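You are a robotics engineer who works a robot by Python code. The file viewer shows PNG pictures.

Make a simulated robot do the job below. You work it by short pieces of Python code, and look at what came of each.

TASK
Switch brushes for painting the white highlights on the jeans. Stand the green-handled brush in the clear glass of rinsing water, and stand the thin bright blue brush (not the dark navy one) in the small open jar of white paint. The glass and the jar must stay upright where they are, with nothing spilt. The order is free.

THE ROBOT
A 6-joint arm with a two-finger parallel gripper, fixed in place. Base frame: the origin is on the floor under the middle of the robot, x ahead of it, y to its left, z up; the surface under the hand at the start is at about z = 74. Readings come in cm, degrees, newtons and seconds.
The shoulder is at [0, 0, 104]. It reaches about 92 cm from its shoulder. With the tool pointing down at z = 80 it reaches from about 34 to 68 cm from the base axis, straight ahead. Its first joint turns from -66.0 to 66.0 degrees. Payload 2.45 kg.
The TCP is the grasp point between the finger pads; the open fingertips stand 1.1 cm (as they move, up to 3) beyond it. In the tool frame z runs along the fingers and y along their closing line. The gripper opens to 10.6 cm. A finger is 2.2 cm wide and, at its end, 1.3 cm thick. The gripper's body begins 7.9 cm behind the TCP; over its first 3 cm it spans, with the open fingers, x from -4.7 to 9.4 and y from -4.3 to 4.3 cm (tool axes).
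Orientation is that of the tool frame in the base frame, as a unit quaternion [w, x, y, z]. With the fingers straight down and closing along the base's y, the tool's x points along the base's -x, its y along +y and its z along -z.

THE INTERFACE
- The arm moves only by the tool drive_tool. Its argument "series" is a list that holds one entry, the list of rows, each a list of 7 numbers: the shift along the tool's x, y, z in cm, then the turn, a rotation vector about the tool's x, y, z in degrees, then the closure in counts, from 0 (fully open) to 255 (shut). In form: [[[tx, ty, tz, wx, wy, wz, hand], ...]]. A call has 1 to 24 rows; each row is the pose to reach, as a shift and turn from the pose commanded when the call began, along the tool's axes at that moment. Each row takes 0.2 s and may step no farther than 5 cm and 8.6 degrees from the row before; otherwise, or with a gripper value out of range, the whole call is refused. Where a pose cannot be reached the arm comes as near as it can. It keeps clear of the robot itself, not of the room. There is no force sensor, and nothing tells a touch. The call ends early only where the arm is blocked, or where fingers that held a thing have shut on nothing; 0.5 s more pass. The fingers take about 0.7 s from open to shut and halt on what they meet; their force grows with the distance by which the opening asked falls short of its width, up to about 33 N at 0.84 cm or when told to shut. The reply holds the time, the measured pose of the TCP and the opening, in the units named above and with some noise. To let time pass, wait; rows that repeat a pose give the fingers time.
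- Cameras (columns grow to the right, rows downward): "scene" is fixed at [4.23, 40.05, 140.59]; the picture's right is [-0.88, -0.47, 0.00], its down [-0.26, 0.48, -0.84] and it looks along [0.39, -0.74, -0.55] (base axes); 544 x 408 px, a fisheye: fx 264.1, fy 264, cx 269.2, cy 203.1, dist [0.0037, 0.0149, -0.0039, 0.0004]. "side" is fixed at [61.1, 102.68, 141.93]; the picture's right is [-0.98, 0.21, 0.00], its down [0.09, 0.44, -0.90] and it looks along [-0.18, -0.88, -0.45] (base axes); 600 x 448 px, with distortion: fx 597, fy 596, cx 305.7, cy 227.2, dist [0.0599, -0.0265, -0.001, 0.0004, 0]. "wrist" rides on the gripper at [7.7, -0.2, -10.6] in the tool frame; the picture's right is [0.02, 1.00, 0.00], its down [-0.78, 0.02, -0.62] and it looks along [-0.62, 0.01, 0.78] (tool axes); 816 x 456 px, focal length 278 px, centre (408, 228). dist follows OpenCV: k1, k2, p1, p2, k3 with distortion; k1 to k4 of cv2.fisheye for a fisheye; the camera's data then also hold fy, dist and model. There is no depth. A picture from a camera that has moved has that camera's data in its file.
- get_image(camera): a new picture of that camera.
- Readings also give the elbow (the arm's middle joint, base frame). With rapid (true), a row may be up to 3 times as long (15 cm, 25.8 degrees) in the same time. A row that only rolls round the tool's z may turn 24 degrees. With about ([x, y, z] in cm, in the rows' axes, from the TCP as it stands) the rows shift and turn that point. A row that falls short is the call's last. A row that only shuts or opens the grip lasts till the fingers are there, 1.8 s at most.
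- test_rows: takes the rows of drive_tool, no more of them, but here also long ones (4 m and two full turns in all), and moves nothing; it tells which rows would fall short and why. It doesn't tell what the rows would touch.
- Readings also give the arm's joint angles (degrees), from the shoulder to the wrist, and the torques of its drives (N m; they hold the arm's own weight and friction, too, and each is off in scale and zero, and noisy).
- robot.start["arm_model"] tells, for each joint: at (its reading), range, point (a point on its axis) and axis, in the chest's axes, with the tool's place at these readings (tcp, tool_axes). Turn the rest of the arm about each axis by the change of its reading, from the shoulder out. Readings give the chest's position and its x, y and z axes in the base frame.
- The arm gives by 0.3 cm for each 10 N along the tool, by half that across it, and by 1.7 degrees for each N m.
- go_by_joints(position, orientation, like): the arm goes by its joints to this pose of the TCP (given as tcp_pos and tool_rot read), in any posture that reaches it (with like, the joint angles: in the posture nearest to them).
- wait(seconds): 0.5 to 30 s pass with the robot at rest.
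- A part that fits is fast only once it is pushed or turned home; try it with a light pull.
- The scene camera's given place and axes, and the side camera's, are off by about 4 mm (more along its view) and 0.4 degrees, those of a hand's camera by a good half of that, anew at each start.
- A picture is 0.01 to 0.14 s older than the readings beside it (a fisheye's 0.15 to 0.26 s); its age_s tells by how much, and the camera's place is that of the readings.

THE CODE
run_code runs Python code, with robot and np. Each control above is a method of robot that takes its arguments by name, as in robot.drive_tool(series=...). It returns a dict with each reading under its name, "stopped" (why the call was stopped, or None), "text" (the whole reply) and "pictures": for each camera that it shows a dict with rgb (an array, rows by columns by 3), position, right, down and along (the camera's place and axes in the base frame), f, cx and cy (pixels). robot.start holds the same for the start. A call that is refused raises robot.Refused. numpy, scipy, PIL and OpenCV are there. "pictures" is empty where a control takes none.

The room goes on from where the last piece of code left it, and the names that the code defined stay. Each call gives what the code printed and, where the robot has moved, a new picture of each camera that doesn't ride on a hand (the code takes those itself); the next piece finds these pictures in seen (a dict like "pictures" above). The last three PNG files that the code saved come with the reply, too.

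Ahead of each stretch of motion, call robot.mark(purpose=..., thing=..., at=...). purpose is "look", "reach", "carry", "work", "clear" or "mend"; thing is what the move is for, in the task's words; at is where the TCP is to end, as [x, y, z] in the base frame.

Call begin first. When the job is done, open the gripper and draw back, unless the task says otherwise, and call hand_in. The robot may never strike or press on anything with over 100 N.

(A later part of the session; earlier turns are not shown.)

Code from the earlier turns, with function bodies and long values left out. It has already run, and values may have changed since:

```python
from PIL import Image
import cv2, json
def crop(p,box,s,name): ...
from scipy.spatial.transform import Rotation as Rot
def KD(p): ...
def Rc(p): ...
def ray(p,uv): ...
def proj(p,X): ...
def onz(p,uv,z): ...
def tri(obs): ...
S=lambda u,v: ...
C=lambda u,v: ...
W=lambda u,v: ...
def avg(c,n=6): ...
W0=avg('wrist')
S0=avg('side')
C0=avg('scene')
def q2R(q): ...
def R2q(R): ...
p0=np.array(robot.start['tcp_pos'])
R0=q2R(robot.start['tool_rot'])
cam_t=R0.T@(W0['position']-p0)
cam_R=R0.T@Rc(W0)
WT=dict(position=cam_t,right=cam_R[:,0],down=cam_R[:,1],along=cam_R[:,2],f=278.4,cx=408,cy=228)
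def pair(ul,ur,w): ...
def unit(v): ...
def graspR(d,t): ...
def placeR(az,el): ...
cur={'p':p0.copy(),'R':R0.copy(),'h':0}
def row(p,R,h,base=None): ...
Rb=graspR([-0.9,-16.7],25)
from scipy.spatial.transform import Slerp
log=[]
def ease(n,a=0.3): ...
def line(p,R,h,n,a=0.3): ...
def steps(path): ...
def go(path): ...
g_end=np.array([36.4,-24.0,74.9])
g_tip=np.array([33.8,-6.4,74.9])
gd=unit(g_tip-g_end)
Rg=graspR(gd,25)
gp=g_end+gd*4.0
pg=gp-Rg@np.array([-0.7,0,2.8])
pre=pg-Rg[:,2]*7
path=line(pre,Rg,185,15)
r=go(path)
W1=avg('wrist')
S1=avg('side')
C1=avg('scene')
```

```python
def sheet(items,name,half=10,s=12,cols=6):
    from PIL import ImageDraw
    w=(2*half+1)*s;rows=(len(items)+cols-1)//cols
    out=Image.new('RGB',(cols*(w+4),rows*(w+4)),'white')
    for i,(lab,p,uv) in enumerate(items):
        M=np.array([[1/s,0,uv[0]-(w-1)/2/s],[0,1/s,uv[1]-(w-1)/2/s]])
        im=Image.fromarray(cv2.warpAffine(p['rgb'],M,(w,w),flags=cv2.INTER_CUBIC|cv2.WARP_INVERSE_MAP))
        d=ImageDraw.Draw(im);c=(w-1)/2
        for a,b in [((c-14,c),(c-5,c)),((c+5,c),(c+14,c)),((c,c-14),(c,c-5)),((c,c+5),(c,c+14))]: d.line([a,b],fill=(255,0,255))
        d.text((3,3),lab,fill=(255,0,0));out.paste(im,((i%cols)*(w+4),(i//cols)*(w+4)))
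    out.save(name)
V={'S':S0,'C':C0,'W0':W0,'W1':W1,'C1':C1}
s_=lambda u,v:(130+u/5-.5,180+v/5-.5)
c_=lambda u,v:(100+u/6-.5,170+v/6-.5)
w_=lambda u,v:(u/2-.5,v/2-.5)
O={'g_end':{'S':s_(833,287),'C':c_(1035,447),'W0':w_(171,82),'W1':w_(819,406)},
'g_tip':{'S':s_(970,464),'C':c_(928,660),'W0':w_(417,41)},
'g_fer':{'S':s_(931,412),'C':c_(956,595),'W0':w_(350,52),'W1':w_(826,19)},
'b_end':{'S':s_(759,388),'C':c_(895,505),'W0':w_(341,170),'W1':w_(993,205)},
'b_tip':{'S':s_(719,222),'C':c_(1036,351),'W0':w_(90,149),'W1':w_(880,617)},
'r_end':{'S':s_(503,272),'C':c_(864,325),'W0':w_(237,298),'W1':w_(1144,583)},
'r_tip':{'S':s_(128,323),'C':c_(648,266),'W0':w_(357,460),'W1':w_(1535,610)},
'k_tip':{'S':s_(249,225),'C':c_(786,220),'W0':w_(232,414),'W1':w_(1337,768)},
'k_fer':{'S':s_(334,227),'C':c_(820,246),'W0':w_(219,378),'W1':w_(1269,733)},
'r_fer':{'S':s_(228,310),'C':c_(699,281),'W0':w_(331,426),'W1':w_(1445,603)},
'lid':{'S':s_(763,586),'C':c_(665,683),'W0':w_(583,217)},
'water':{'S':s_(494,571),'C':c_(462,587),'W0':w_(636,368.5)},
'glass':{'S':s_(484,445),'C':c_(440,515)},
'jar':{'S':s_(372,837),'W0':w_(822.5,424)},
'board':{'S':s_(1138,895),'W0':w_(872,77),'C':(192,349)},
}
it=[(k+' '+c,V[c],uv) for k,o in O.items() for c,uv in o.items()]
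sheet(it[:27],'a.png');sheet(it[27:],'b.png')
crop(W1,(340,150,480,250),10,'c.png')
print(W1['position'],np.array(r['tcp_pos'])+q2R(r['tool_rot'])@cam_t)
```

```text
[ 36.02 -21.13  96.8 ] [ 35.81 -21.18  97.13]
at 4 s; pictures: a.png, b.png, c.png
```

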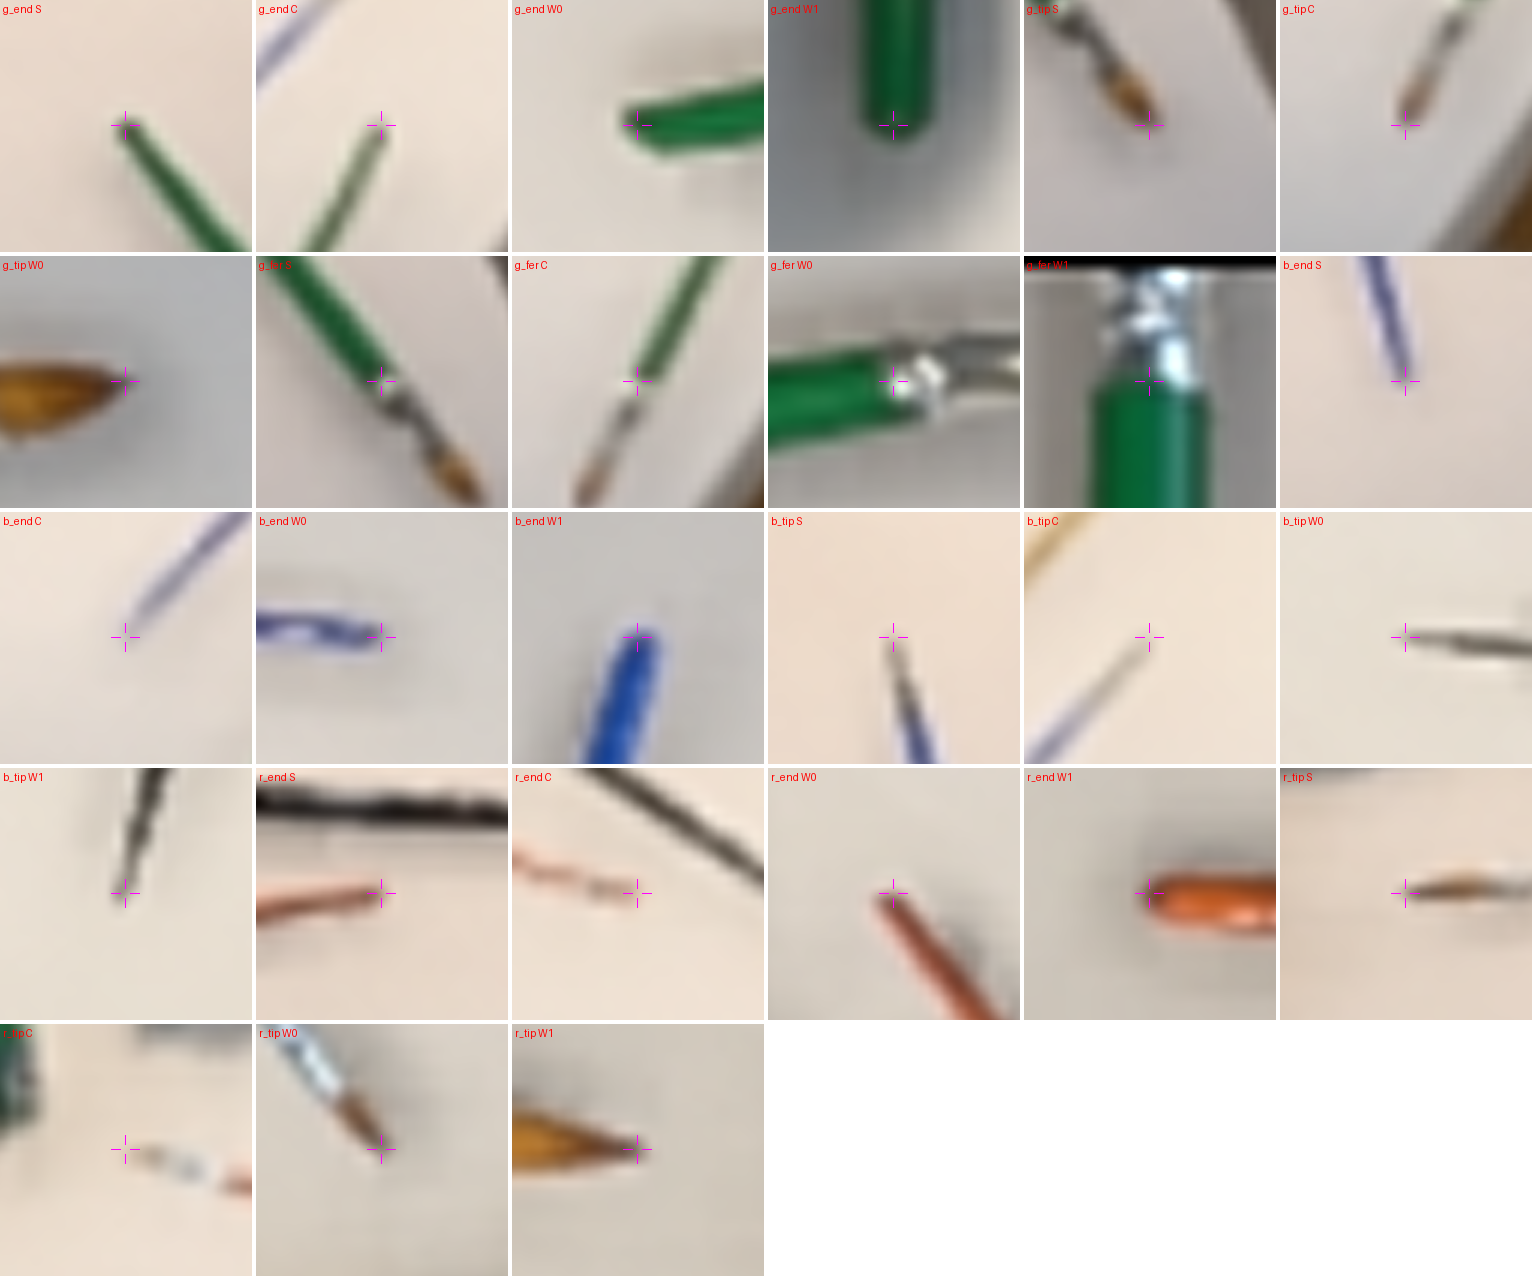

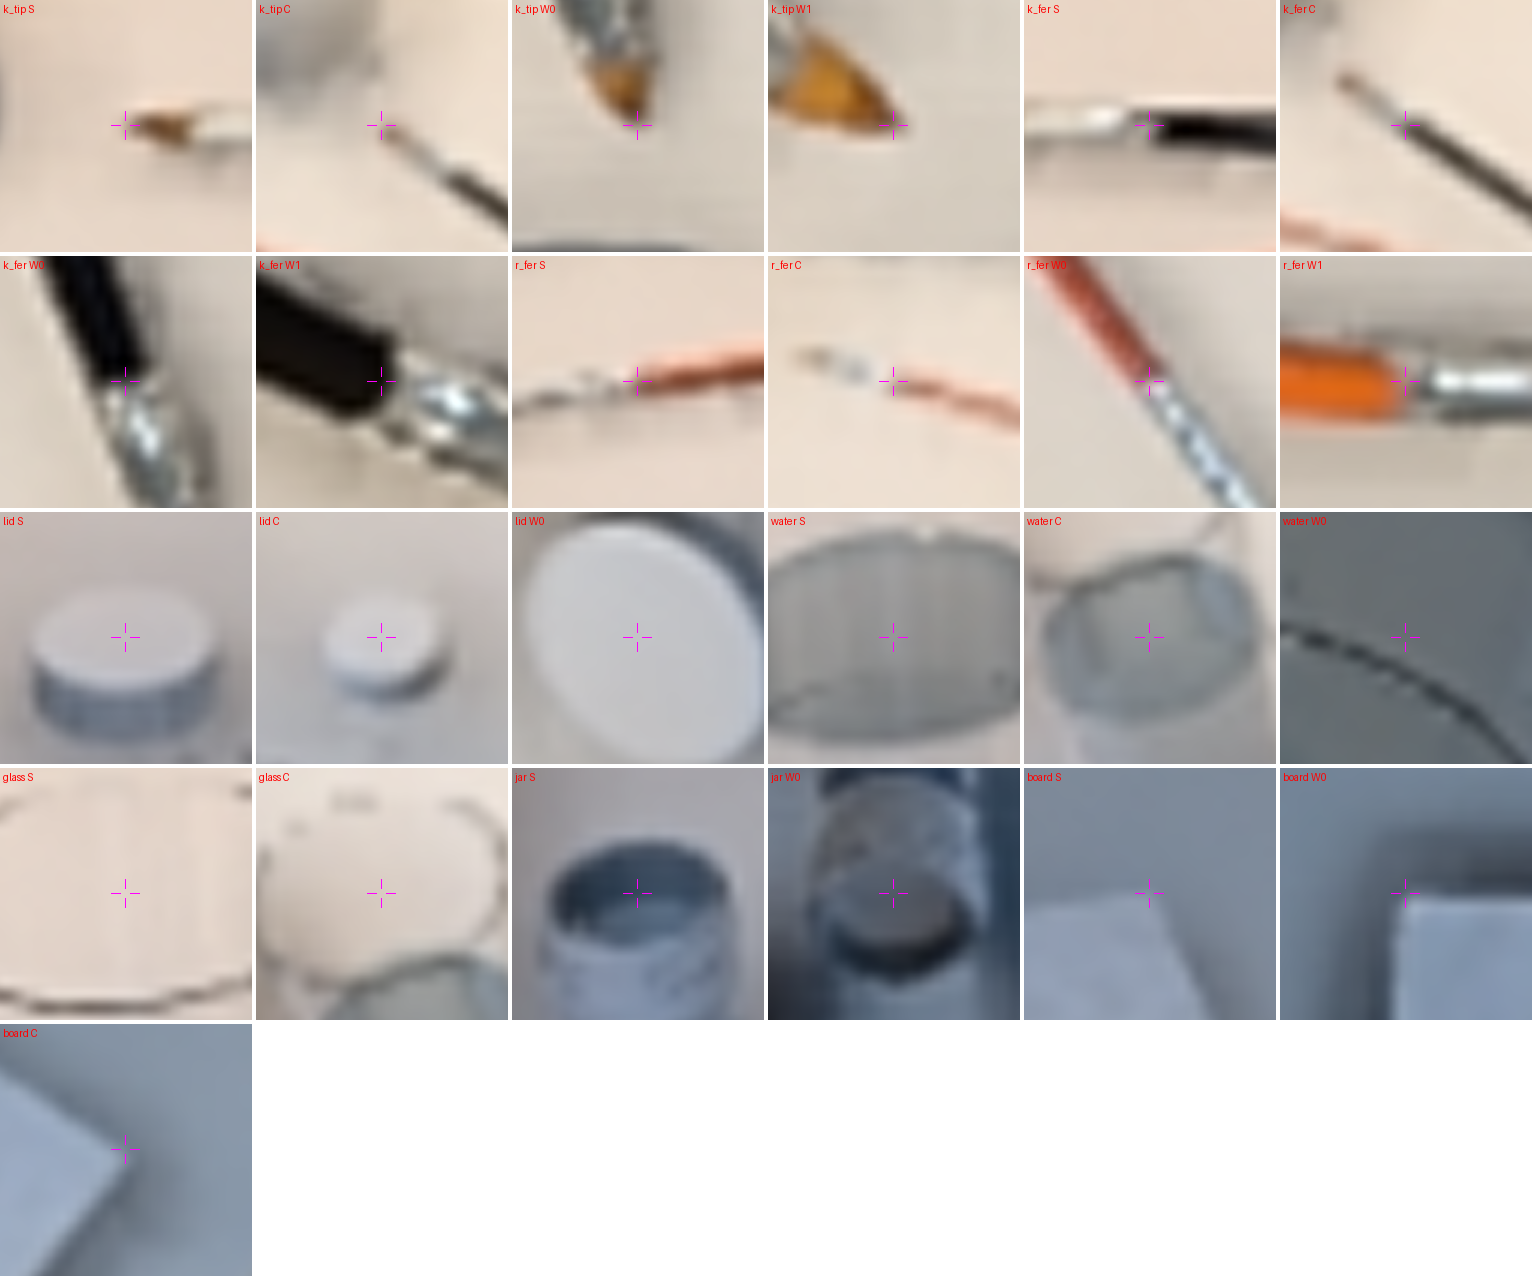

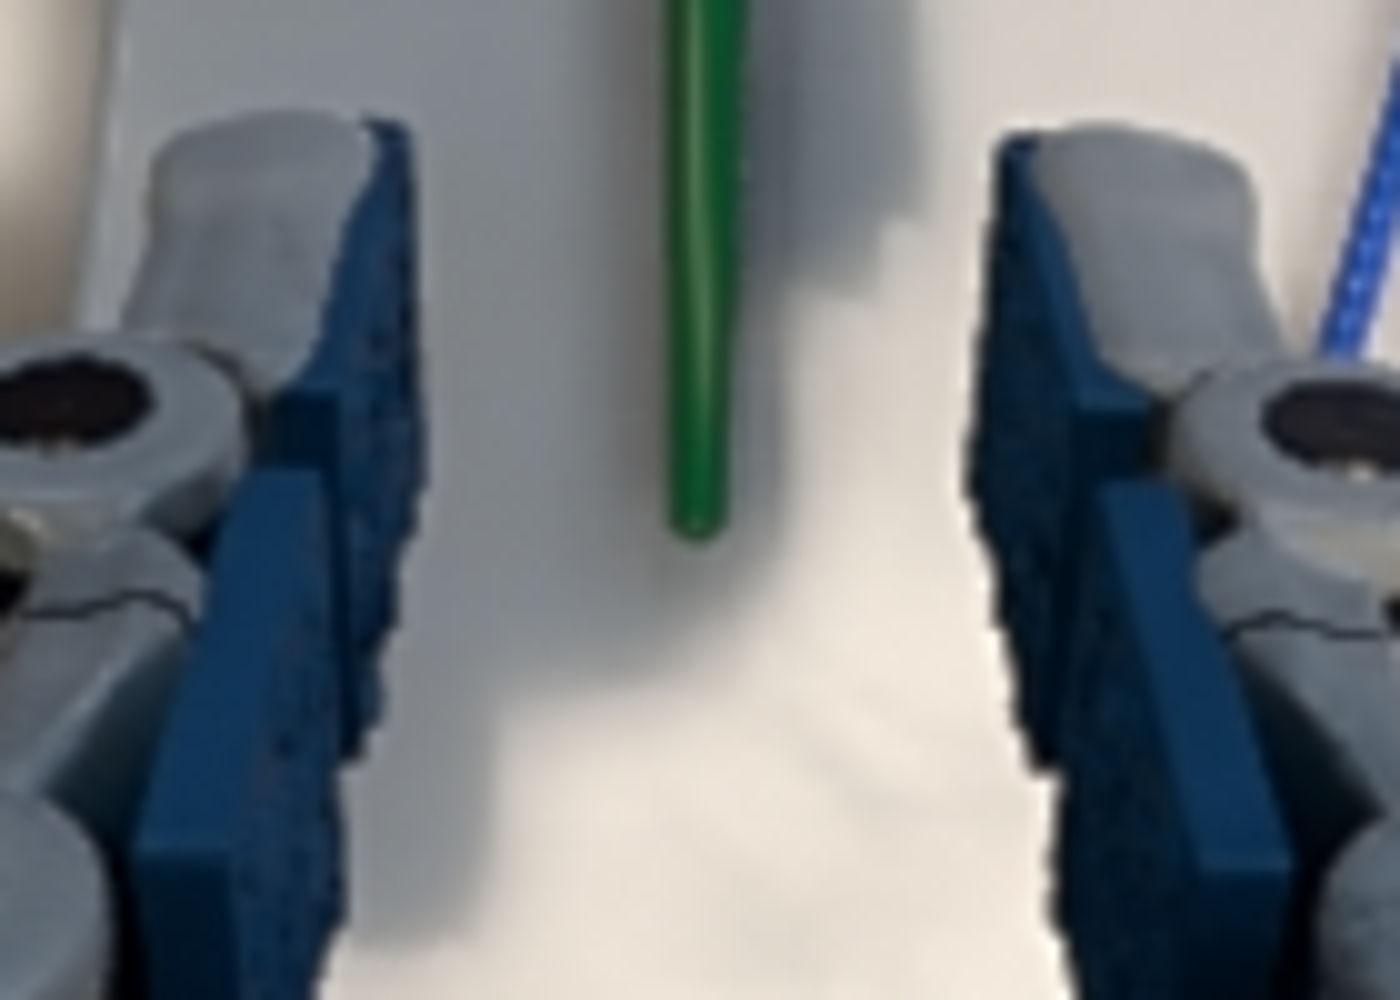

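```python
from scipy.optimize import least_squares
def toolpose(p):
    R=Rot.from_matrix(Rc(p)@cam_R.T).as_matrix();return p['position']-R@cam_t,R
tp,tR=toolpose(W1);print(tp,tp-cur['p'],np.degrees(Rot.from_matrix(tR@cur['R'].T).as_rotvec()));print(W1['all_pos'])
print(robot.get_image(camera='wrist')['pictures']['wrist']['position'])
def adj(k,c,du,dv): u,v=O[k][c];O[k][c]=(u+du,v+dv)
adj('g_end','W1',.3,1.0);adj('g_end','W0',-.5,.2);adj('b_end','W1',.2,-.6);adj('b_tip','W1',-.3,.8);adj('b_tip','W0',-.5,0)
adj('r_end','W1',-.3,.3);adj('r_tip','W1',1,0);adj('k_tip','W1',1,.4);adj('lid','W0',.5,.5);adj('jar','W0',0,2.2);adj('board','C',.3,.7);adj('board','S',.6,-.3);adj('board','W0',-.4,.2);adj('glass','C',0,-.5)
def corr(name,x):
    p=dict(V[name])
    if name[0]=='S': d=x[0:6]
    elif name[0]=='C': d=x[6:12]
    else:
        i=WN.index(name);d=x[12:18]+x[18+6*i:24+6*i]
    R=Rc(p);p['position']=p['position']+R@d[:3];R=R@Rot.from_rotvec(np.radians(d[3:])).as_matrix()
    p['right'],p['down'],p['along']=R.T;return p
def BA(extra=None):
    global WN,XB,PT
    WN=[k for k in V if k[0]=='W'];nc=18+6*len(WN);keys=list(O)
    x0=np.r_[np.zeros(nc),np.concatenate([tri([(V[c],uv) for c,uv in O[k].items()])[0] for k in keys])]
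    sig=np.r_[[.3,.3,.6,.3,.3,.3]*2,[.15,.15,.3,.18,.18,.18],[.04,.04,.04,.07,.07,.07]*len(WN)]
    def f(x):
        res=list(x[:nc]/sig);cs={c:corr(c,x) for c in V};X=x[nc:].reshape(-1,3)
        for c in V:
            idx=[i for i,k in enumerate(keys) if c in O[k]]
            if idx: res+=list(((proj(cs[c],X[idx])-np.array([O[keys[i]][c] for i in idx]))/.5).ravel())
        if extra: res+=list(extra(x,cs,dict(zip(keys,X))))
        return np.array(res)
    s=least_squares(f,x0,loss='soft_l1',f_scale=2);XB=s.x;cov=np.linalg.inv(s.jac.T@s.jac);sd=np.sqrt(np.diag(cov))
    print('cost',s.cost,len(s.fun)-len(x0));print(XB[:nc].reshape(-1,6));print(sd[12:18])
    PT=dict(zip(keys,XB[nc:].reshape(-1,3)))
    for i,k in enumerate(keys): print(k,PT[k],sd[nc+3*i:nc+3*i+3],{c:np.round(proj(corr(c,XB),PT[k])[0]-uv,1).tolist() for c,uv in O[k].items()})
BA()
for w in [3.02,3.15,3.27]:
  for l,rr in [((410,124),(998,135)),((430,465),(965,478)),((335,395),(1078,410)),((358,762),(1035,772))]:
    print(w,pair((340+l[0]/10-.5,150+l[1]/10-.5),(340+rr[0]/10-.5,150+rr[1]/10-.5),w))
```

```text
[ 36.76 -23.48  83.95] [ 0.43  0.03 -0.13] [ 0.32 -0.19  0.07]
[[ 36.02 -21.13  96.8 ]
 [ 36.02 -21.13  96.8 ]
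 [ 36.02 -21.13  96.8 ]
 [ 36.02 -21.13  96.8 ]
 [ 36.02 -21.13  96.8 ]
 [ 36.02 -21.13  96.8 ]]
[ 36.02 -21.13  96.8 ]
cost 15.244013044693851 59
[[-0.04  0.13  0.27 -0.04 -0.01  0.19]
 [ 0.14  0.14  0.6  -0.22  0.11 -0.09]
 [-0.06  0.2   0.07 -0.22 -0.02 -0.14]
 [ 0.    0.01 -0.   -0.03  0.02 -0.03]
 [-0.01 -0.    0.    0.   -0.02  0.01]]
[0.11 0.15 0.22 0.16 0.09 0.12]
g_end [ 36.92 -24.54  74.62] [0.13 0.15 0.28] {'S': [-0.1, -0.0], 'C': [-0.1, -0.1], 'W0': [0.1, 0.3], 'W1': [-0.3, -0.0]}
g_tip [34.21 -6.77 74.53] [0.13 0.17 0.32] {'S': [0.2, 0.2], 'C': [-0.3, -0.1], 'W0': [-0.1, 0.0]}
g_fer [ 34.91 -11.29  74.8 ] [0.12 0.1  0.26] {'S': [0.4, -0.1], 'C': [0.1, 0.3], 'W0': [-0.0, 0.2], 'W1': [0.0, 0.0]}
b_end [ 42.11 -15.89  74.3 ] [0.14 0.12 0.27] {'S': [-0.2, 0.1], 'C': [-1.1, 0.6], 'W0': [-0.3, -0.5], 'W1': [0.1, 0.0]}
b_tip [ 41.15 -33.41  74.45] [0.15 0.22 0.31] {'S': [-0.2, -0.4], 'C': [0.6, -0.4], 'W0': [0.3, -0.0], 'W1': [-0.1, -0.0]}
r_end [ 52.46 -29.94  74.3 ] [0.19 0.18 0.29] {'S': [-0.0, 0.4], 'C': [0.5, 0.6], 'W0': [-0.2, -0.2], 'W1': [0.3, 0.1]}
r_tip [ 70.33 -28.26  74.48] [0.25 0.19 0.28] {'S': [0.3, -0.0], 'C': [-0.3, -0.1], 'W0': [0.2, 0.2], 'W1': [-0.0, 0.1]}
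k_tip [ 64.55 -37.66  74.57] [0.24 0.23 0.29] {'S': [0.0, -0.1], 'C': [-0.2, 0.2], 'W0': [-0.0, 0.0], 'W1': [-0.0, 0.0]}
k_fer [ 60.37 -36.21  74.66] [0.22 0.22 0.29] {'S': [-0.0, 0.2], 'C': [0.1, -0.1], 'W0': [-0.1, 0.0], 'W1': [0.0, -0.0]}
r_fer [ 65.77 -28.53  74.65] [0.23 0.19 0.28] {'S': [-0.2, -0.5], 'C': [-0.2, -0.2], 'W0': [0.1, 0.1], 'W1': [-0.1, -0.1]}
lid [44.94  1.9  75.26] [0.16 0.14 0.27] {'S': [0.0, 0.0], 'C': [0.4, -0.3], 'W0': [0.2, 0.1]}
water [55.78  4.96 79.37] [0.18 0.14 0.25] {'S': [0.2, 0.2], 'C': [0.3, -0.0], 'W0': [-0.0, 0.3]}
glass [55.84  4.87 84.93] [0.19 0.24 0.26] {'S': [0.0, 0.1], 'C': [-0.0, -0.1]}
jar [61.28 20.73 79.69] [0.2  0.15 0.24] {'S': [-0.0, -0.0], 'W0': [0.0, -0.0]}
board [35.45 23.31 74.99] [0.14 0.12 0.26] {'S': [-0.4, -0.0], 'W0': [0.2, -0.2], 'C': [0.2, -0.1]}
3.02 (array([ 1.42, -1.58,  2.69]), array([1.42, 1.44, 2.69]))
3.02 (array([-0.71, -1.56,  2.8 ]), array([-0.72,  1.46,  2.79]))
3.02 (array([ 1.86, -1.6 , -0.77]), array([ 1.85,  1.42, -0.77]))
3.02 (array([ 0.02, -1.6 , -0.83]), array([ 0.02,  1.42, -0.83]))
3.15 (array([ 1.15, -1.63,  3.26]), array([1.14, 1.52, 3.26]))
3.15 (array([-1.07, -1.61,  3.38]), array([-1.09,  1.54,  3.37]))
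3.15 (array([ 1.61, -1.66, -0.35]), array([ 1.6 ,  1.49, -0.35]))
3.15 (array([-0.31, -1.66, -0.41]), array([-0.31,  1.49, -0.41]))
3.27 (array([ 0.9 , -1.68,  3.79]), array([0.9 , 1.59, 3.79]))
3.27 (array([-1.4 , -1.66,  3.91]), array([-1.42,  1.61,  3.9 ]))
3.27 (array([ 1.38, -1.71,  0.04]), array([1.37, 1.56, 0.04]))
3.27 (array([-0.62, -1.71, -0.02]), array([-0.62,  1.56, -0.02]))
at 4 s; pictures: none, as the robot has not moved
```

```python
def WTc():
    d=XB[12:18];R=cam_R@Rot.from_rotvec(np.radians(d[3:])).as_matrix()
    return dict(position=np.array([7.7,-.23,-10.6])+cam_R@d[:3],right=R[:,0],down=R[:,1],along=R[:,2],f=278.4,cx=408,cy=228)
def onx(uv,x):
    o,d=ray(WTc(),uv);return o+d*(x-o[0])/d[0]
for n,uv in {'open dist L':(235.8,214.9),'open dist R':(583.4,220.6),'open mid L':w_(358,562),'open mid R':w_(1281,574),
 'dist L':w_(692,380),'dist R':w_(950,385),'mid L':w_(655,478),'mid R':w_(989,483),'base L':w_(565,778),'base R':w_(1085,783)}.items(): print(n,onx(uv,1.4))
for l,rr,x in [((667,137),(243,165),1.1),((737,400),(162,428),-1.1)]:
    print(onx((200+l[0]/7-.5,160+l[1]/7-.5),x),onx((490+rr[0]/7-.5,160+rr[1]/7-.5),x))
for l,rr,x in [((410,124),(998,135),1.1),((430,465),(965,478),-1.1)]:
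    print(onx((340+l[0]/10-.5,150+l[1]/10-.5),x),onx((340+rr[0]/10-.5,150+rr[1]/10-.5),x))
w1=corr('W1',XB)
im=W1['rgb'].astype(float)
for v in [15,40,70,100,130,160,195]:
    g=im[v,395:430,1]-im[v,395:430,0]; m=g>g.max()*.5; u=395+np.where(m)[0]
    a,b=onz(w1,(u[0]-.5,v),74.6),onz(w1,(u[-1]+.5,v),74.6);print(v,(a+b)/2,np.linalg.norm(a-b))
for v in [106,120,140,160,180]:
    g=im[v,472:505,0]; bg=np.median(im[v,505:512,0]); 
    print(v,np.round(g[np.argmin(g)-4:np.argmin(g)+5]) if np.argmin(g)>4 else g[:9],bg, np.linalg.norm(onz(w1,(480,v),74.4)-onz(w1,(481,v),74.4)),onz(w1,(472+np.argmin(g),v),74.4))
```

```text
open dist L [ 1.4  -6.39 -2.49]
open dist R [ 1.4   6.35 -2.46]
open mid L [ 1.4  -6.49 -5.57]
open mid R [ 1.4   6.45 -5.55]
dist L [ 1.4  -2.76 -0.58]
dist R [ 1.4   2.66 -0.58]
mid L [ 1.4  -2.82 -3.71]
mid R [ 1.4   2.73 -3.69]
base L [ 1.4  -2.69 -8.32]
base R [ 1.4   2.59 -8.32]
[ 1.1  -5.35  0.75] [1.1 5.3 0.8]
[-1.1  -5.37  0.82] [-1.1   5.33  0.79]
[ 1.1  -1.56  2.72] [1.1  1.49 2.74]
[-1.1  -1.55  2.92] [-1.1   1.52  2.89]
15 [ 34.96 -11.55  74.6 ] 0.5537603734737089
40 [ 35.18 -13.07  74.6 ] 0.6345247613844983
70 [ 35.47 -14.96  74.6 ] 0.5768553905916591
100 [ 35.78 -16.94  74.6 ] 0.5165013804170103
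130 [ 36.13 -19.01  74.6 ] 0.5288407549208192
160 [ 36.47 -21.18  74.6 ] 0.46436462520873695
195 [ 36.85 -23.87  74.6 ] 0.47796760635991
106 [173. 163. 146.  70.  37.  65. 113. 176. 187.] 199.0 0.07528876564169604 [ 42.06 -16.24  74.4 ]
120 [174. 165. 142.  66.  30.  43.  91. 170. 183.] 205.0 0.0761269955084041 [ 42.   -17.25  74.4 ]
140 [180. 170.  83.  31.  29.  57. 122. 184. 190.] 208.0 0.07735742059445957 [ 41.96 -18.73  74.4 ]
160 [178. 110.  50.  51.  47.  83. 162. 186. 188.] 212.0 0.07862834009537044 [ 41.92 -20.26  74.4 ]
180 [147.  69.  42.  48.  54. 114. 192. 200. 199.] 211.0 0.07994178992341971 [ 41.72 -21.86  74.4 ]
at 4 s; pictures: none, as the robot has not moved
```

```python
def tool_from(name):
    w=corr(name,XB);t=WTc();R=Rot.from_matrix(Rc(w)@Rc(t).T).as_matrix();return w['position']-R@t['position'],R
tp,tR=tool_from('W1');print(tp,[tR.T@(PT[k]-tp) for k in ['g_end','g_fer','g_tip']])
cur['p']=tp.copy();cur['R']=tR.copy()
gd=unit((PT['g_tip']-PT['g_end'])*[1,1,0]);Rg=graspR(gd,25)
gp=PT['g_end']+gd*3.6;gp[2]=74.2
pg=gp-Rg@np.array([-1.1,0,2.8]);print(pg)
robot.mark(purpose='reach',thing='green-handled brush',at=[float(v) for v in pg])
r=go(line(pg-Rg[:,2]*0.9,Rg,212,5))
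W2=avg('wrist');S2=avg('side')
crop(W2,(0,0,816,456),2,'a.png')
crop(W2,(340,140,480,250),10,'c.png')
crop(S2,(270,200,340,280),12,'b.png')
print(toolpose(W2)[0],cur['p'])
```

```text
[ 36.65 -23.5   83.92] [array([-4.94,  0.08,  7.96]), array([ 7.25,  0.04, 13.52]), array([11.27,  0.02, 15.71])]
[ 36.41 -21.17  77.2 ]
clock: 4.9
tcp_pos: [36.23, -21.54, 78.22]
tool_rot: [-0.164, 0.638, 0.739, 0.142]
gripper_width: 1.9
joint angles: [39.4, 51.1, 0.0, 150.0, 17.4, 108.3, 45.0]
joint torques: [-0.3, -14.24, -0.01, -6.04, 0.5, 0.43, 0.03]
elbow: [18.64, -15.34, 123.48]
joints allow a turn about the tool's z of: [120.0, -210.0]
chest position: [0.08, -0.08, 103.96]
chest axes: [[1.0, 0.0, 0.0], [0.0, 1.0, 0.0], [0.0, 0.0, 1.0]]
stopped None dp [-0.23  0.    0.2 ] dR [ 0.06 -0.03 -0.29]
[ 36.38 -21.34  78.02] [ 36.46 -21.54  78.02]
at 5 s; pictures: scene, side, a.png, c.png, b.png
```

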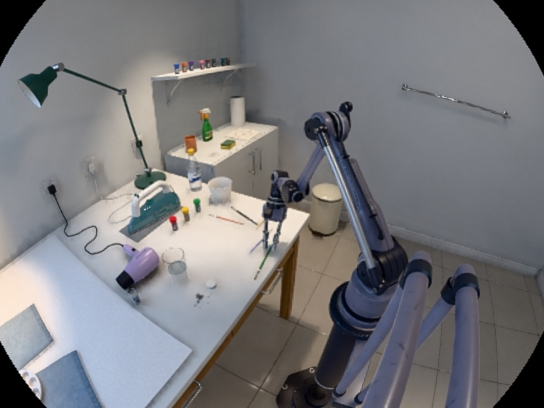

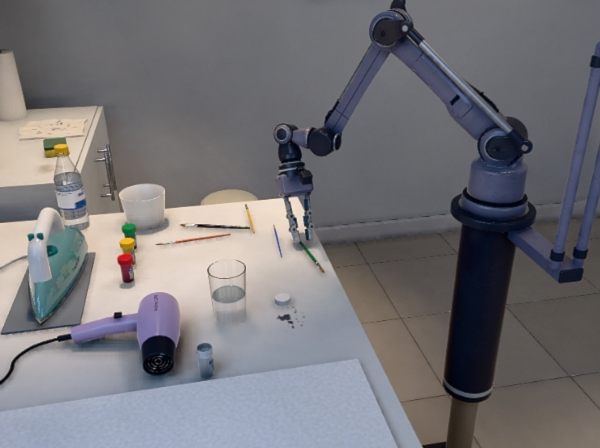

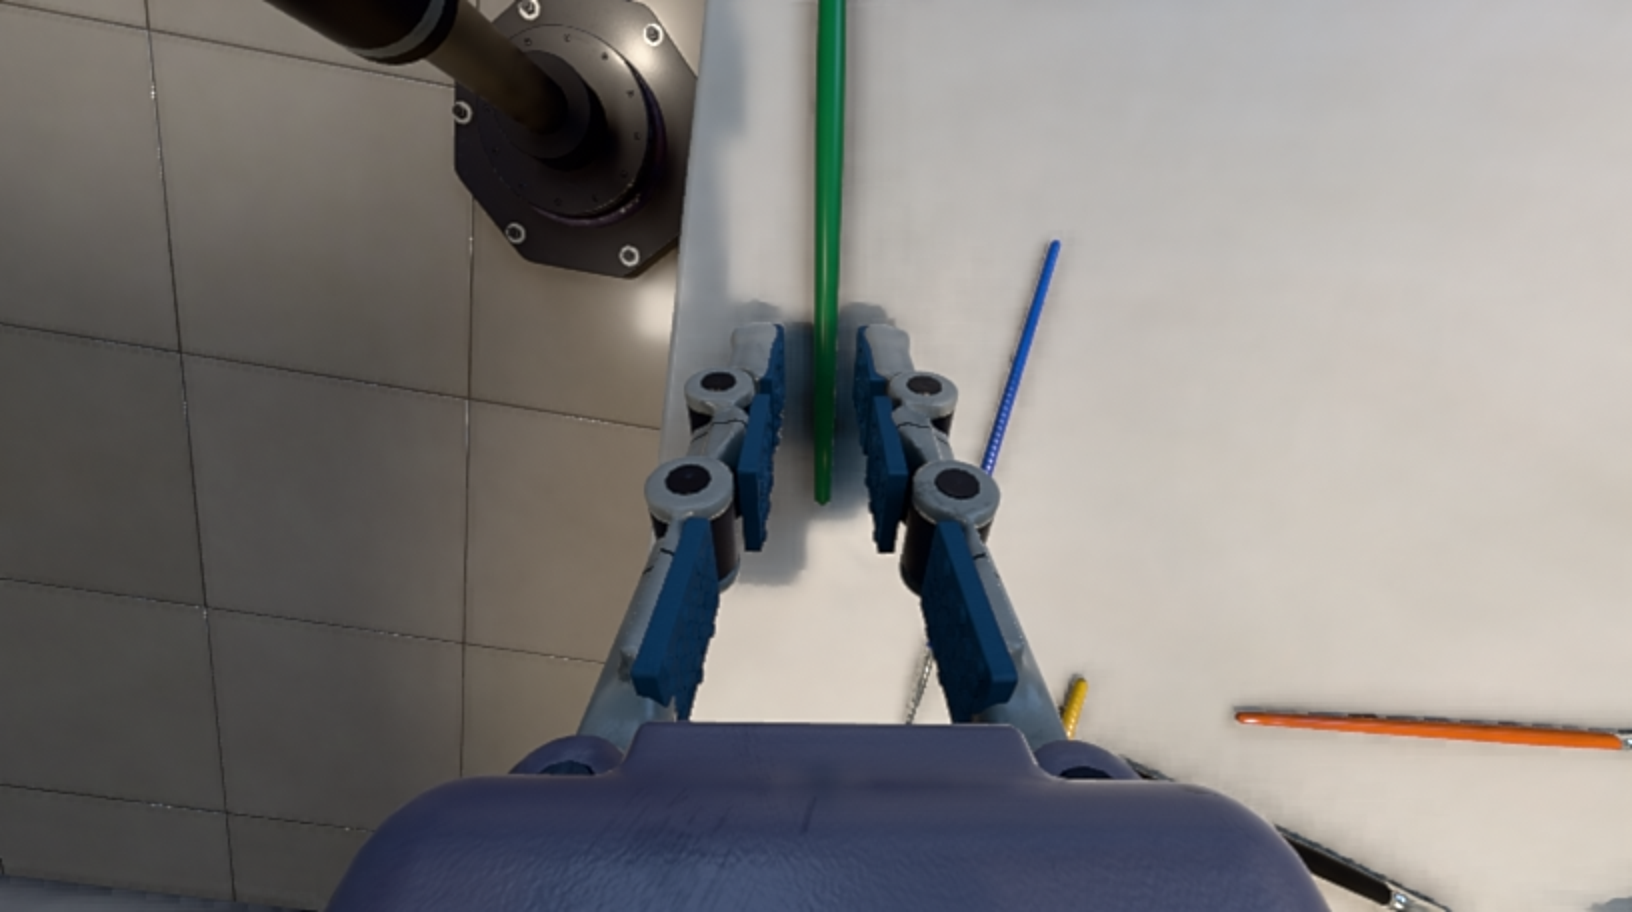

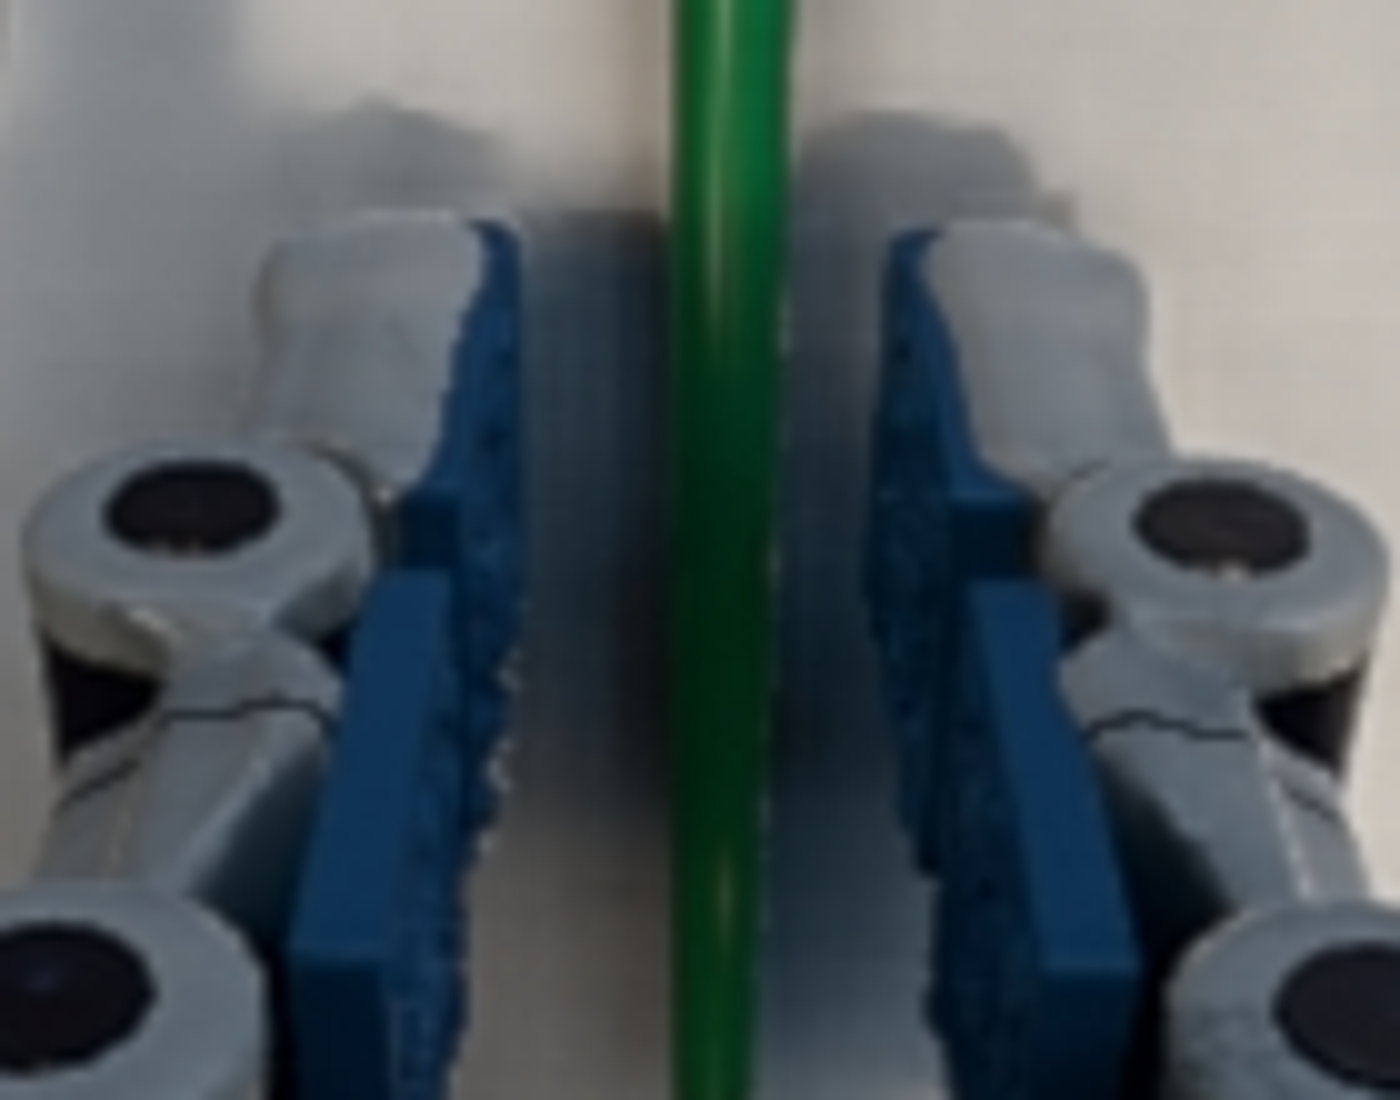

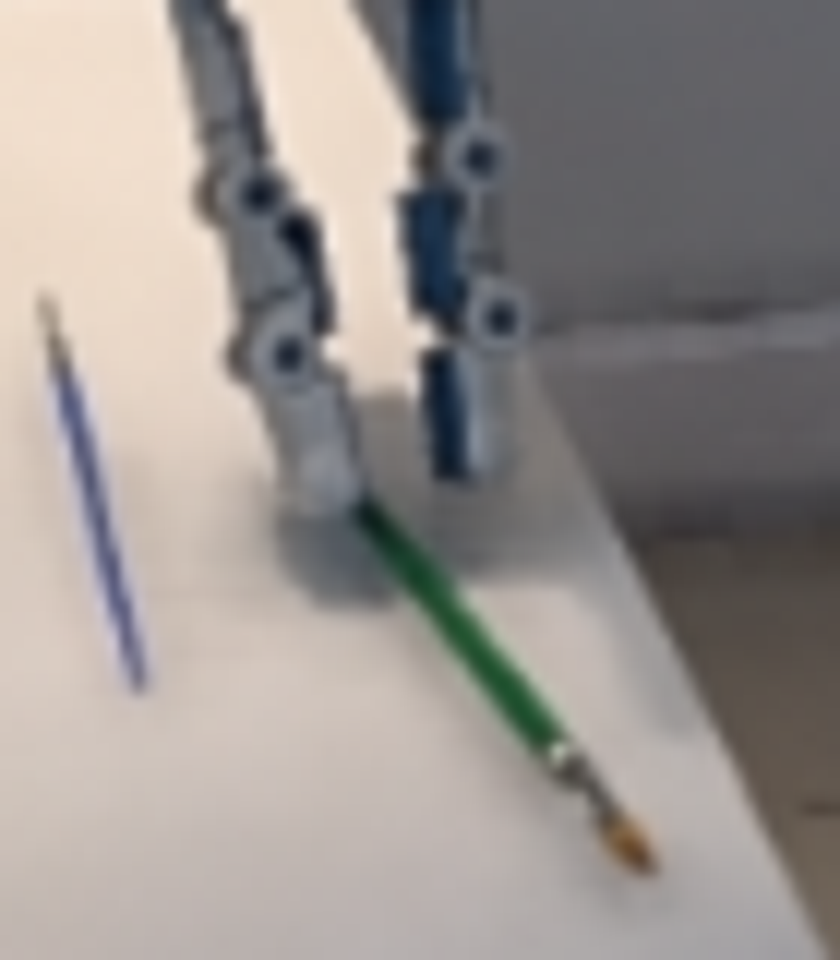

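```python
V.update(W2=W2,S1=S1,S2=S2)
O['g_end']['W2']=w_(822.5,504);O['b_end']['W2']=w_(1057,240);O['r_end']['W2']=w_(1234,717)
O['y_end']={'S':s_(622,266),'C':c_(940,352),'W0':w_(197,230),'W2':w_(1083,679)}
s2=lambda u,v:(270+u/12-.5,200+v/12-.5); s1=lambda u,v:(240+u/6-.5,120+v/6-.5)
O['dL2']={'S2':s2(501,319),'W2':(340+19.0-.5,140+50.7-.5)};O['dR2']={'S2':s2(288,355),'W2':(340+122.1-.5,140+52.3-.5)}
O['mL2']={'S2':s2(479,158),'W2':w_(687,479)};O['mR2']={'S2':s2(259,194),'W2':w_(957,483)}
O['dL1']={'S1':s1(424,481),'W1':w_(692,380)};O['dR1']={'S1':s1(289,500),'W1':w_(950,385)}
O['mL1']={'S1':s1(413,400),'W1':w_(655,478)};O['mR1']={'S1':s1(276,419),'W1':w_(989,483)}
for i,(a,b) in enumerate([((660,39),(653,34)),((703,158),(683,165)),((637,246),(629,256)),((531,225),(515,233)),((481,111),(461,112))]):
    O['bolt%d'%i]={'W1':w_(*a),'W2':w_(*b)}
it=[(k+' '+c,V[c],uv) for k,o in O.items() for c,uv in o.items() if c in('W2','S1','S2') or k[:4]=='bolt' or k[-1]=='1']
sheet(it,'a.png',half=12,s=10)
def BA(extra=None,show=None):
    global WN,XB,PT,COV,KEYS
    WN=[k for k in V if k[0]=='W'];nc=18+6*len(WN);keys=KEYS=list(O)
    x0=np.r_[np.zeros(nc),np.concatenate([PT[k] if k in PT else tri([(V[c],uv) for c,uv in O[k].items()])[0] for k in keys])]
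    sig=np.r_[[.3,.3,.6,.3,.3,.3]*2,[.15,.15,.3,.18,.18,.18],[.09,.09,.09,.12,.12,.12]*len(WN)]
    def f(x):
        res=list(x[:nc]/sig);cs={c:corr(c,x) for c in V};X=x[nc:].reshape(-1,3)
        for c in V:
            idx=[i for i,k in enumerate(keys) if c in O[k]]
            if idx: res+=list(((proj(cs[c],X[idx])-np.array([O[keys[i]][c] for i in idx]))/.4).ravel())
        if extra: res+=list(extra(x,cs,dict(zip(keys,X))))
        return np.array(res)
    s=least_squares(f,x0,loss='soft_l1',f_scale=2);XB=s.x;COV=cov=np.linalg.pinv(s.jac.T@s.jac);sd=np.sqrt(np.diag(cov))
    print('cost',s.cost,len(s.fun)-len(x0));print(XB[:nc].reshape(-1,6));print(sd[12:18])
    PT=dict(zip(keys,XB[nc:].reshape(-1,3)))
    for i,k in enumerate(keys):
        if show is None or k in show: print(k,PT[k],sd[nc+3*i:nc+3*i+3],{c:np.round(proj(corr(c,XB),PT[k])[0]-uv,1).tolist() for c,uv in O[k].items()})
def incam(c,X): return Rc(c).T@(X-c['position'])
def extra(x,cs,X):
    e=[]
    # closing changes the spacing of the joints by the change in opening; their middle keeps its place
    for j in 'dm':
        e.append((np.linalg.norm(X[j+'L1']-X[j+'R1'])-np.linalg.norm(X[j+'L2']-X[j+'R2'])-1.12)/.05)
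        e+=list((incam(cs['W1'],(X[j+'L1']+X[j+'R1'])/2)-incam(cs['W2'],(X[j+'L2']+X[j+'R2'])/2))/.03)
    b=[X['bolt%d'%i][2] for i in range(5)]
    e+=[(v-2.5)/2 for v in b]
    return e
for i in range(5): PT['bolt%d'%i]=onz(W1,O['bolt%d'%i]['W1'],2)
BA(extra)
tp,tR=tool_from('W2');print(tp,cur['p'])
for k in ['dL2','dR2','mL2','mR2','g_end','g_fer']: print(k,tR.T@(PT[k]-tp))
```

```text
cost 60.574781741474965 96
[[-0.01  0.13  0.11 -0.08 -0.03  0.26]
 [ 0.14  0.18  0.56 -0.26  0.09 -0.01]
 [-0.    0.22  0.03 -0.18 -0.05 -0.08]
 [ 0.03  0.04  0.01 -0.1   0.07 -0.01]
 [ 0.01 -0.03 -0.01 -0.02 -0.18 -0.02]
 [-0.04  0.06 -0.    0.04  0.06 -0.01]]
[0.11 0.15 0.22 0.15 0.11 0.12]
g_end [ 36.93 -24.54  74.51] [0.14 0.16 0.27] {'S': [-0.1, -0.0], 'C': [0.0, -0.2], 'W0': [0.1, 0.4], 'W1': [-0.2, 0.0], 'W2': [-0.1, -0.0]}
g_tip [34.23 -6.71 74.44] [0.13 0.16 0.29] {'S': [0.3, 0.2], 'C': [-0.3, -0.2], 'W0': [-0.1, 0.1]}
g_fer [ 34.91 -11.21  74.75] [0.13 0.13 0.25] {'S': [0.5, -0.2], 'C': [0.1, 0.3], 'W0': [0.0, 0.2], 'W1': [0.0, 0.0]}
b_end [ 42.15 -15.83  74.25] [0.15 0.14 0.26] {'S': [-0.3, 0.0], 'C': [-1.1, 0.5], 'W0': [-0.3, -0.3], 'W1': [0.4, -0.1], 'W2': [-0.2, 0.1]}
b_tip [ 41.17 -33.48  74.29] [0.15 0.21 0.29] {'S': [-0.3, -0.4], 'C': [0.7, -0.5], 'W0': [0.2, 0.0], 'W1': [-0.1, -0.1]}
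r_end [ 52.51 -29.99  74.19] [0.18 0.19 0.27] {'S': [-0.1, 0.4], 'C': [0.6, 0.5], 'W0': [-0.3, -0.2], 'W1': [0.1, 0.1], 'W2': [0.1, -0.1]}
r_tip [ 70.4  -28.29  74.37] [0.24 0.2  0.28] {'S': [0.3, 0.1], 'C': [-0.2, -0.1], 'W0': [0.2, 0.1], 'W1': [-0.0, 0.1]}
k_tip [ 64.61 -37.71  74.47] [0.23 0.23 0.29] {'S': [-0.0, -0.0], 'C': [-0.1, 0.1], 'W0': [-0.1, 0.0], 'W1': [-0.0, -0.0]}
k_fer [ 60.43 -36.25  74.56] [0.21 0.22 0.28] {'S': [-0.1, 0.2], 'C': [0.2, -0.2], 'W0': [-0.2, 0.1], 'W1': [0.0, -0.1]}
r_fer [ 65.83 -28.56  74.56] [0.22 0.19 0.27] {'S': [-0.2, -0.4], 'C': [-0.2, -0.3], 'W0': [0.0, 0.1], 'W1': [-0.1, -0.1]}
lid [44.98  1.98 75.2 ] [0.15 0.14 0.25] {'S': [0.0, 0.0], 'C': [0.4, -0.3], 'W0': [0.2, 0.1]}
water [55.83  5.04 79.34] [0.18 0.14 0.24] {'S': [0.2, 0.1], 'C': [0.2, -0.0], 'W0': [0.0, 0.3]}
glass [55.88  4.94 84.89] [0.18 0.21 0.24] {'S': [0.0, 0.1], 'C': [-0.0, -0.1]}
jar [61.34 20.84 79.69] [0.19 0.15 0.24] {'S': [-0.1, -0.1], 'W0': [0.0, -0.1]}
board [35.49 23.44 74.94] [0.14 0.13 0.24] {'S': [-0.3, -0.0], 'W0': [0.1, -0.1], 'C': [0.1, 0.0]}
y_end [ 46.69 -29.25  74.43] [0.17 0.19 0.27] {'S': [-0.2, -0.2], 'C': [-0.7, 0.8], 'W0': [0.1, -0.6], 'W2': [0.1, 0.2]}
dL2 [ 33.95 -20.75  78.97] [0.13 0.15 0.27] {'S2': [-0.0, 0.0], 'W2': [0.0, -0.0]}
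dR2 [ 38.31 -20.09  78.97] [0.14 0.15 0.26] {'S2': [0.1, 0.0], 'W2': [-0.0, -0.0]}
mL2 [ 34.08 -22.09  81.87] [0.13 0.16 0.27] {'S2': [0.1, 0.0], 'W2': [0.1, -0.0]}
mR2 [ 38.58 -21.42  81.86] [0.14 0.16 0.26] {'S2': [0.2, 0.1], 'W2': [-0.0, -0.0]}
dL1 [ 33.75 -22.89  84.86] [0.13 0.16 0.27] {'S1': [-0.1, 0.0], 'W1': [-0.0, 0.0]}
dR1 [ 39.21 -22.09  84.91] [0.14 0.15 0.26] {'S1': [0.2, 0.1], 'W1': [0.1, 0.1]}
mL1 [ 33.88 -24.25  87.75] [0.13 0.17 0.27] {'S1': [-0.0, -0.0], 'W1': [-0.1, 0.0]}
mR1 [ 39.46 -23.41  87.79] [0.14 0.16 0.25] {'S1': [0.0, 0.1], 'W1': [0.1, 0.0]}
bolt0 [ 7.52 15.39  2.2 ] [0.68 0.83 1.98] {'W1': [0.4, -0.3], 'W2': [-0.3, 0.3]}
bolt1 [14.44 -0.36  3.71] [0.75 0.56 2.13] {'W1': [-5.0, 0.7], 'W2': [2.0, -0.7]}
bolt2 [  6.85 -14.1    2.25] [0.68 0.31 1.95] {'W1': [0.3, 0.2], 'W2': [-0.3, -0.1]}
bolt3 [ -9.88 -13.74   2.49] [1.01 0.31 1.9 ] {'W1': [-0.0, -0.0], 'W2': [0.0, 0.0]}
bolt4 [-18.     1.14   2.59] [1.17 0.53 1.89] {'W1': [-0.0, -0.0], 'W2': [0.0, 0.0]}
[ 36.27 -21.4   78.01] [ 36.46 -21.54  78.02]
dL2 [ 1.3  -2.2  -0.44]
dR2 [ 1.31  2.21 -0.44]
mL2 [ 1.32 -2.27 -3.64]
mR2 [ 1.32  2.28 -3.63]
g_end [-4.38  0.2   1.8 ]
g_fer [7.9  0.17 7.34]
at 5 s; pictures: a.png
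```

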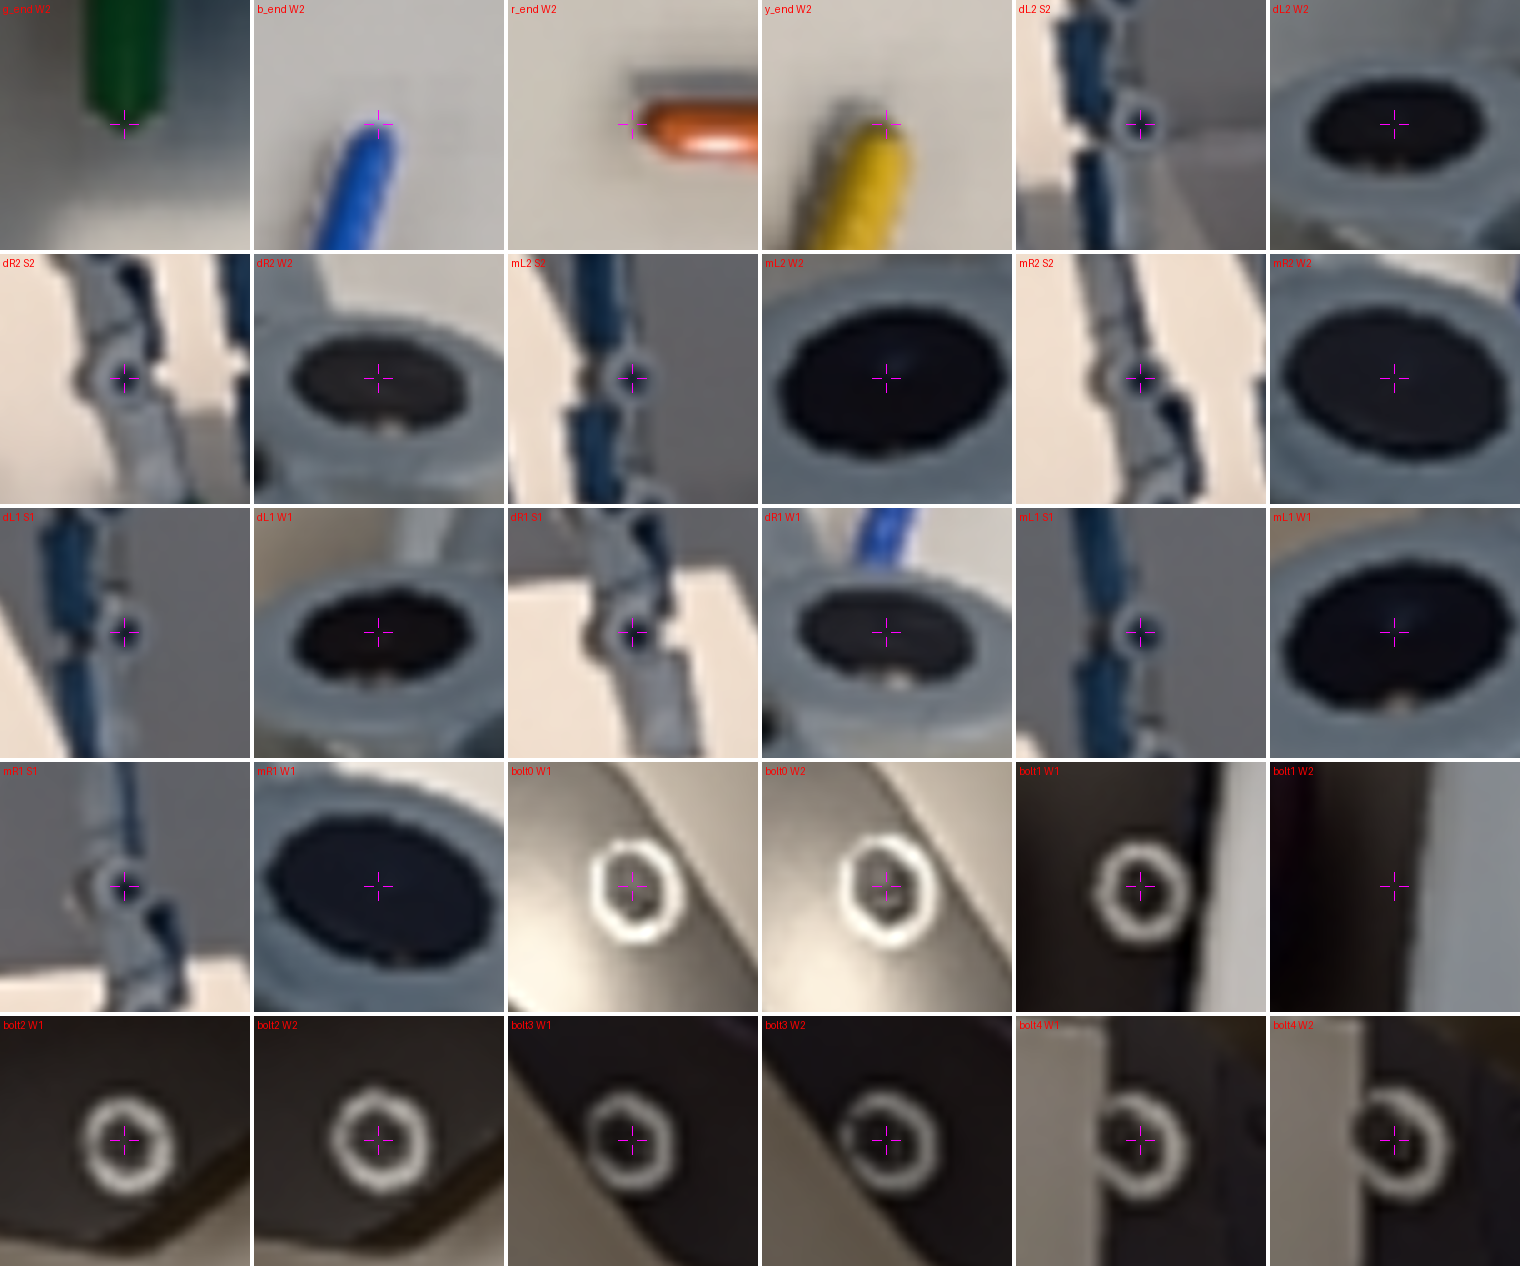

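```python
del O['bolt1']
def extra(x,cs,X):
    e=[]
    for j in 'dm':
        e.append((np.linalg.norm(X[j+'L1']-X[j+'R1'])-np.linalg.norm(X[j+'L2']-X[j+'R2'])-1.12)/.05)
        e+=list((incam(cs['W1'],(X[j+'L1']+X[j+'R1'])/2)-incam(cs['W2'],(X[j+'L2']+X[j+'R2'])/2))/.03)
    e+=[(X['bolt%d'%i][2]-2.5)/2 for i in (0,2,3,4)]
    return e
pt=cur['p']+Rg@np.array([0,0.15,0])+np.array([0,0,-0.82])
r=go(line(pt,Rg,212,2)+[(pt,Rg,255)])
W3=avg('wrist');S3=avg('side')
crop(W3,(0,0,816,456),2,'a.png')
crop(W3,(340,140,480,270),9,'c.png')
crop(S3,(270,200,340,280),12,'b.png')
print(toolpose(W3)[0],cur['p'])
```

```text
clock: 6.2
tcp_pos: [36.42, -21.53, 77.63]
tool_rot: [-0.16, 0.639, 0.74, 0.14]
gripper_width: 0.02
joint angles: [39.2, 52.0, 0.0, 150.5, 17.2, 107.8, 45.1]
joint torques: [-0.25, -12.61, 0.26, -4.43, 0.24, 0.15, 0.06]
elbow: [19.0, -15.86, 123.24]
joints allow a turn about the tool's z of: [120.0, -210.0]
chest position: [0.08, -0.08, 103.96]
chest axes: [[1.0, 0.0, 0.0], [0.0, 1.0, 0.0], [0.0, 0.0, 1.0]]
stopped None dp [-0.19 -0.01  0.43] dR [-0.44 -0.22 -0.33]
[ 36.63 -21.48  77.56] [ 36.61 -21.52  77.2 ]
at 6 s; pictures: scene, side, a.png, c.png, b.png
```

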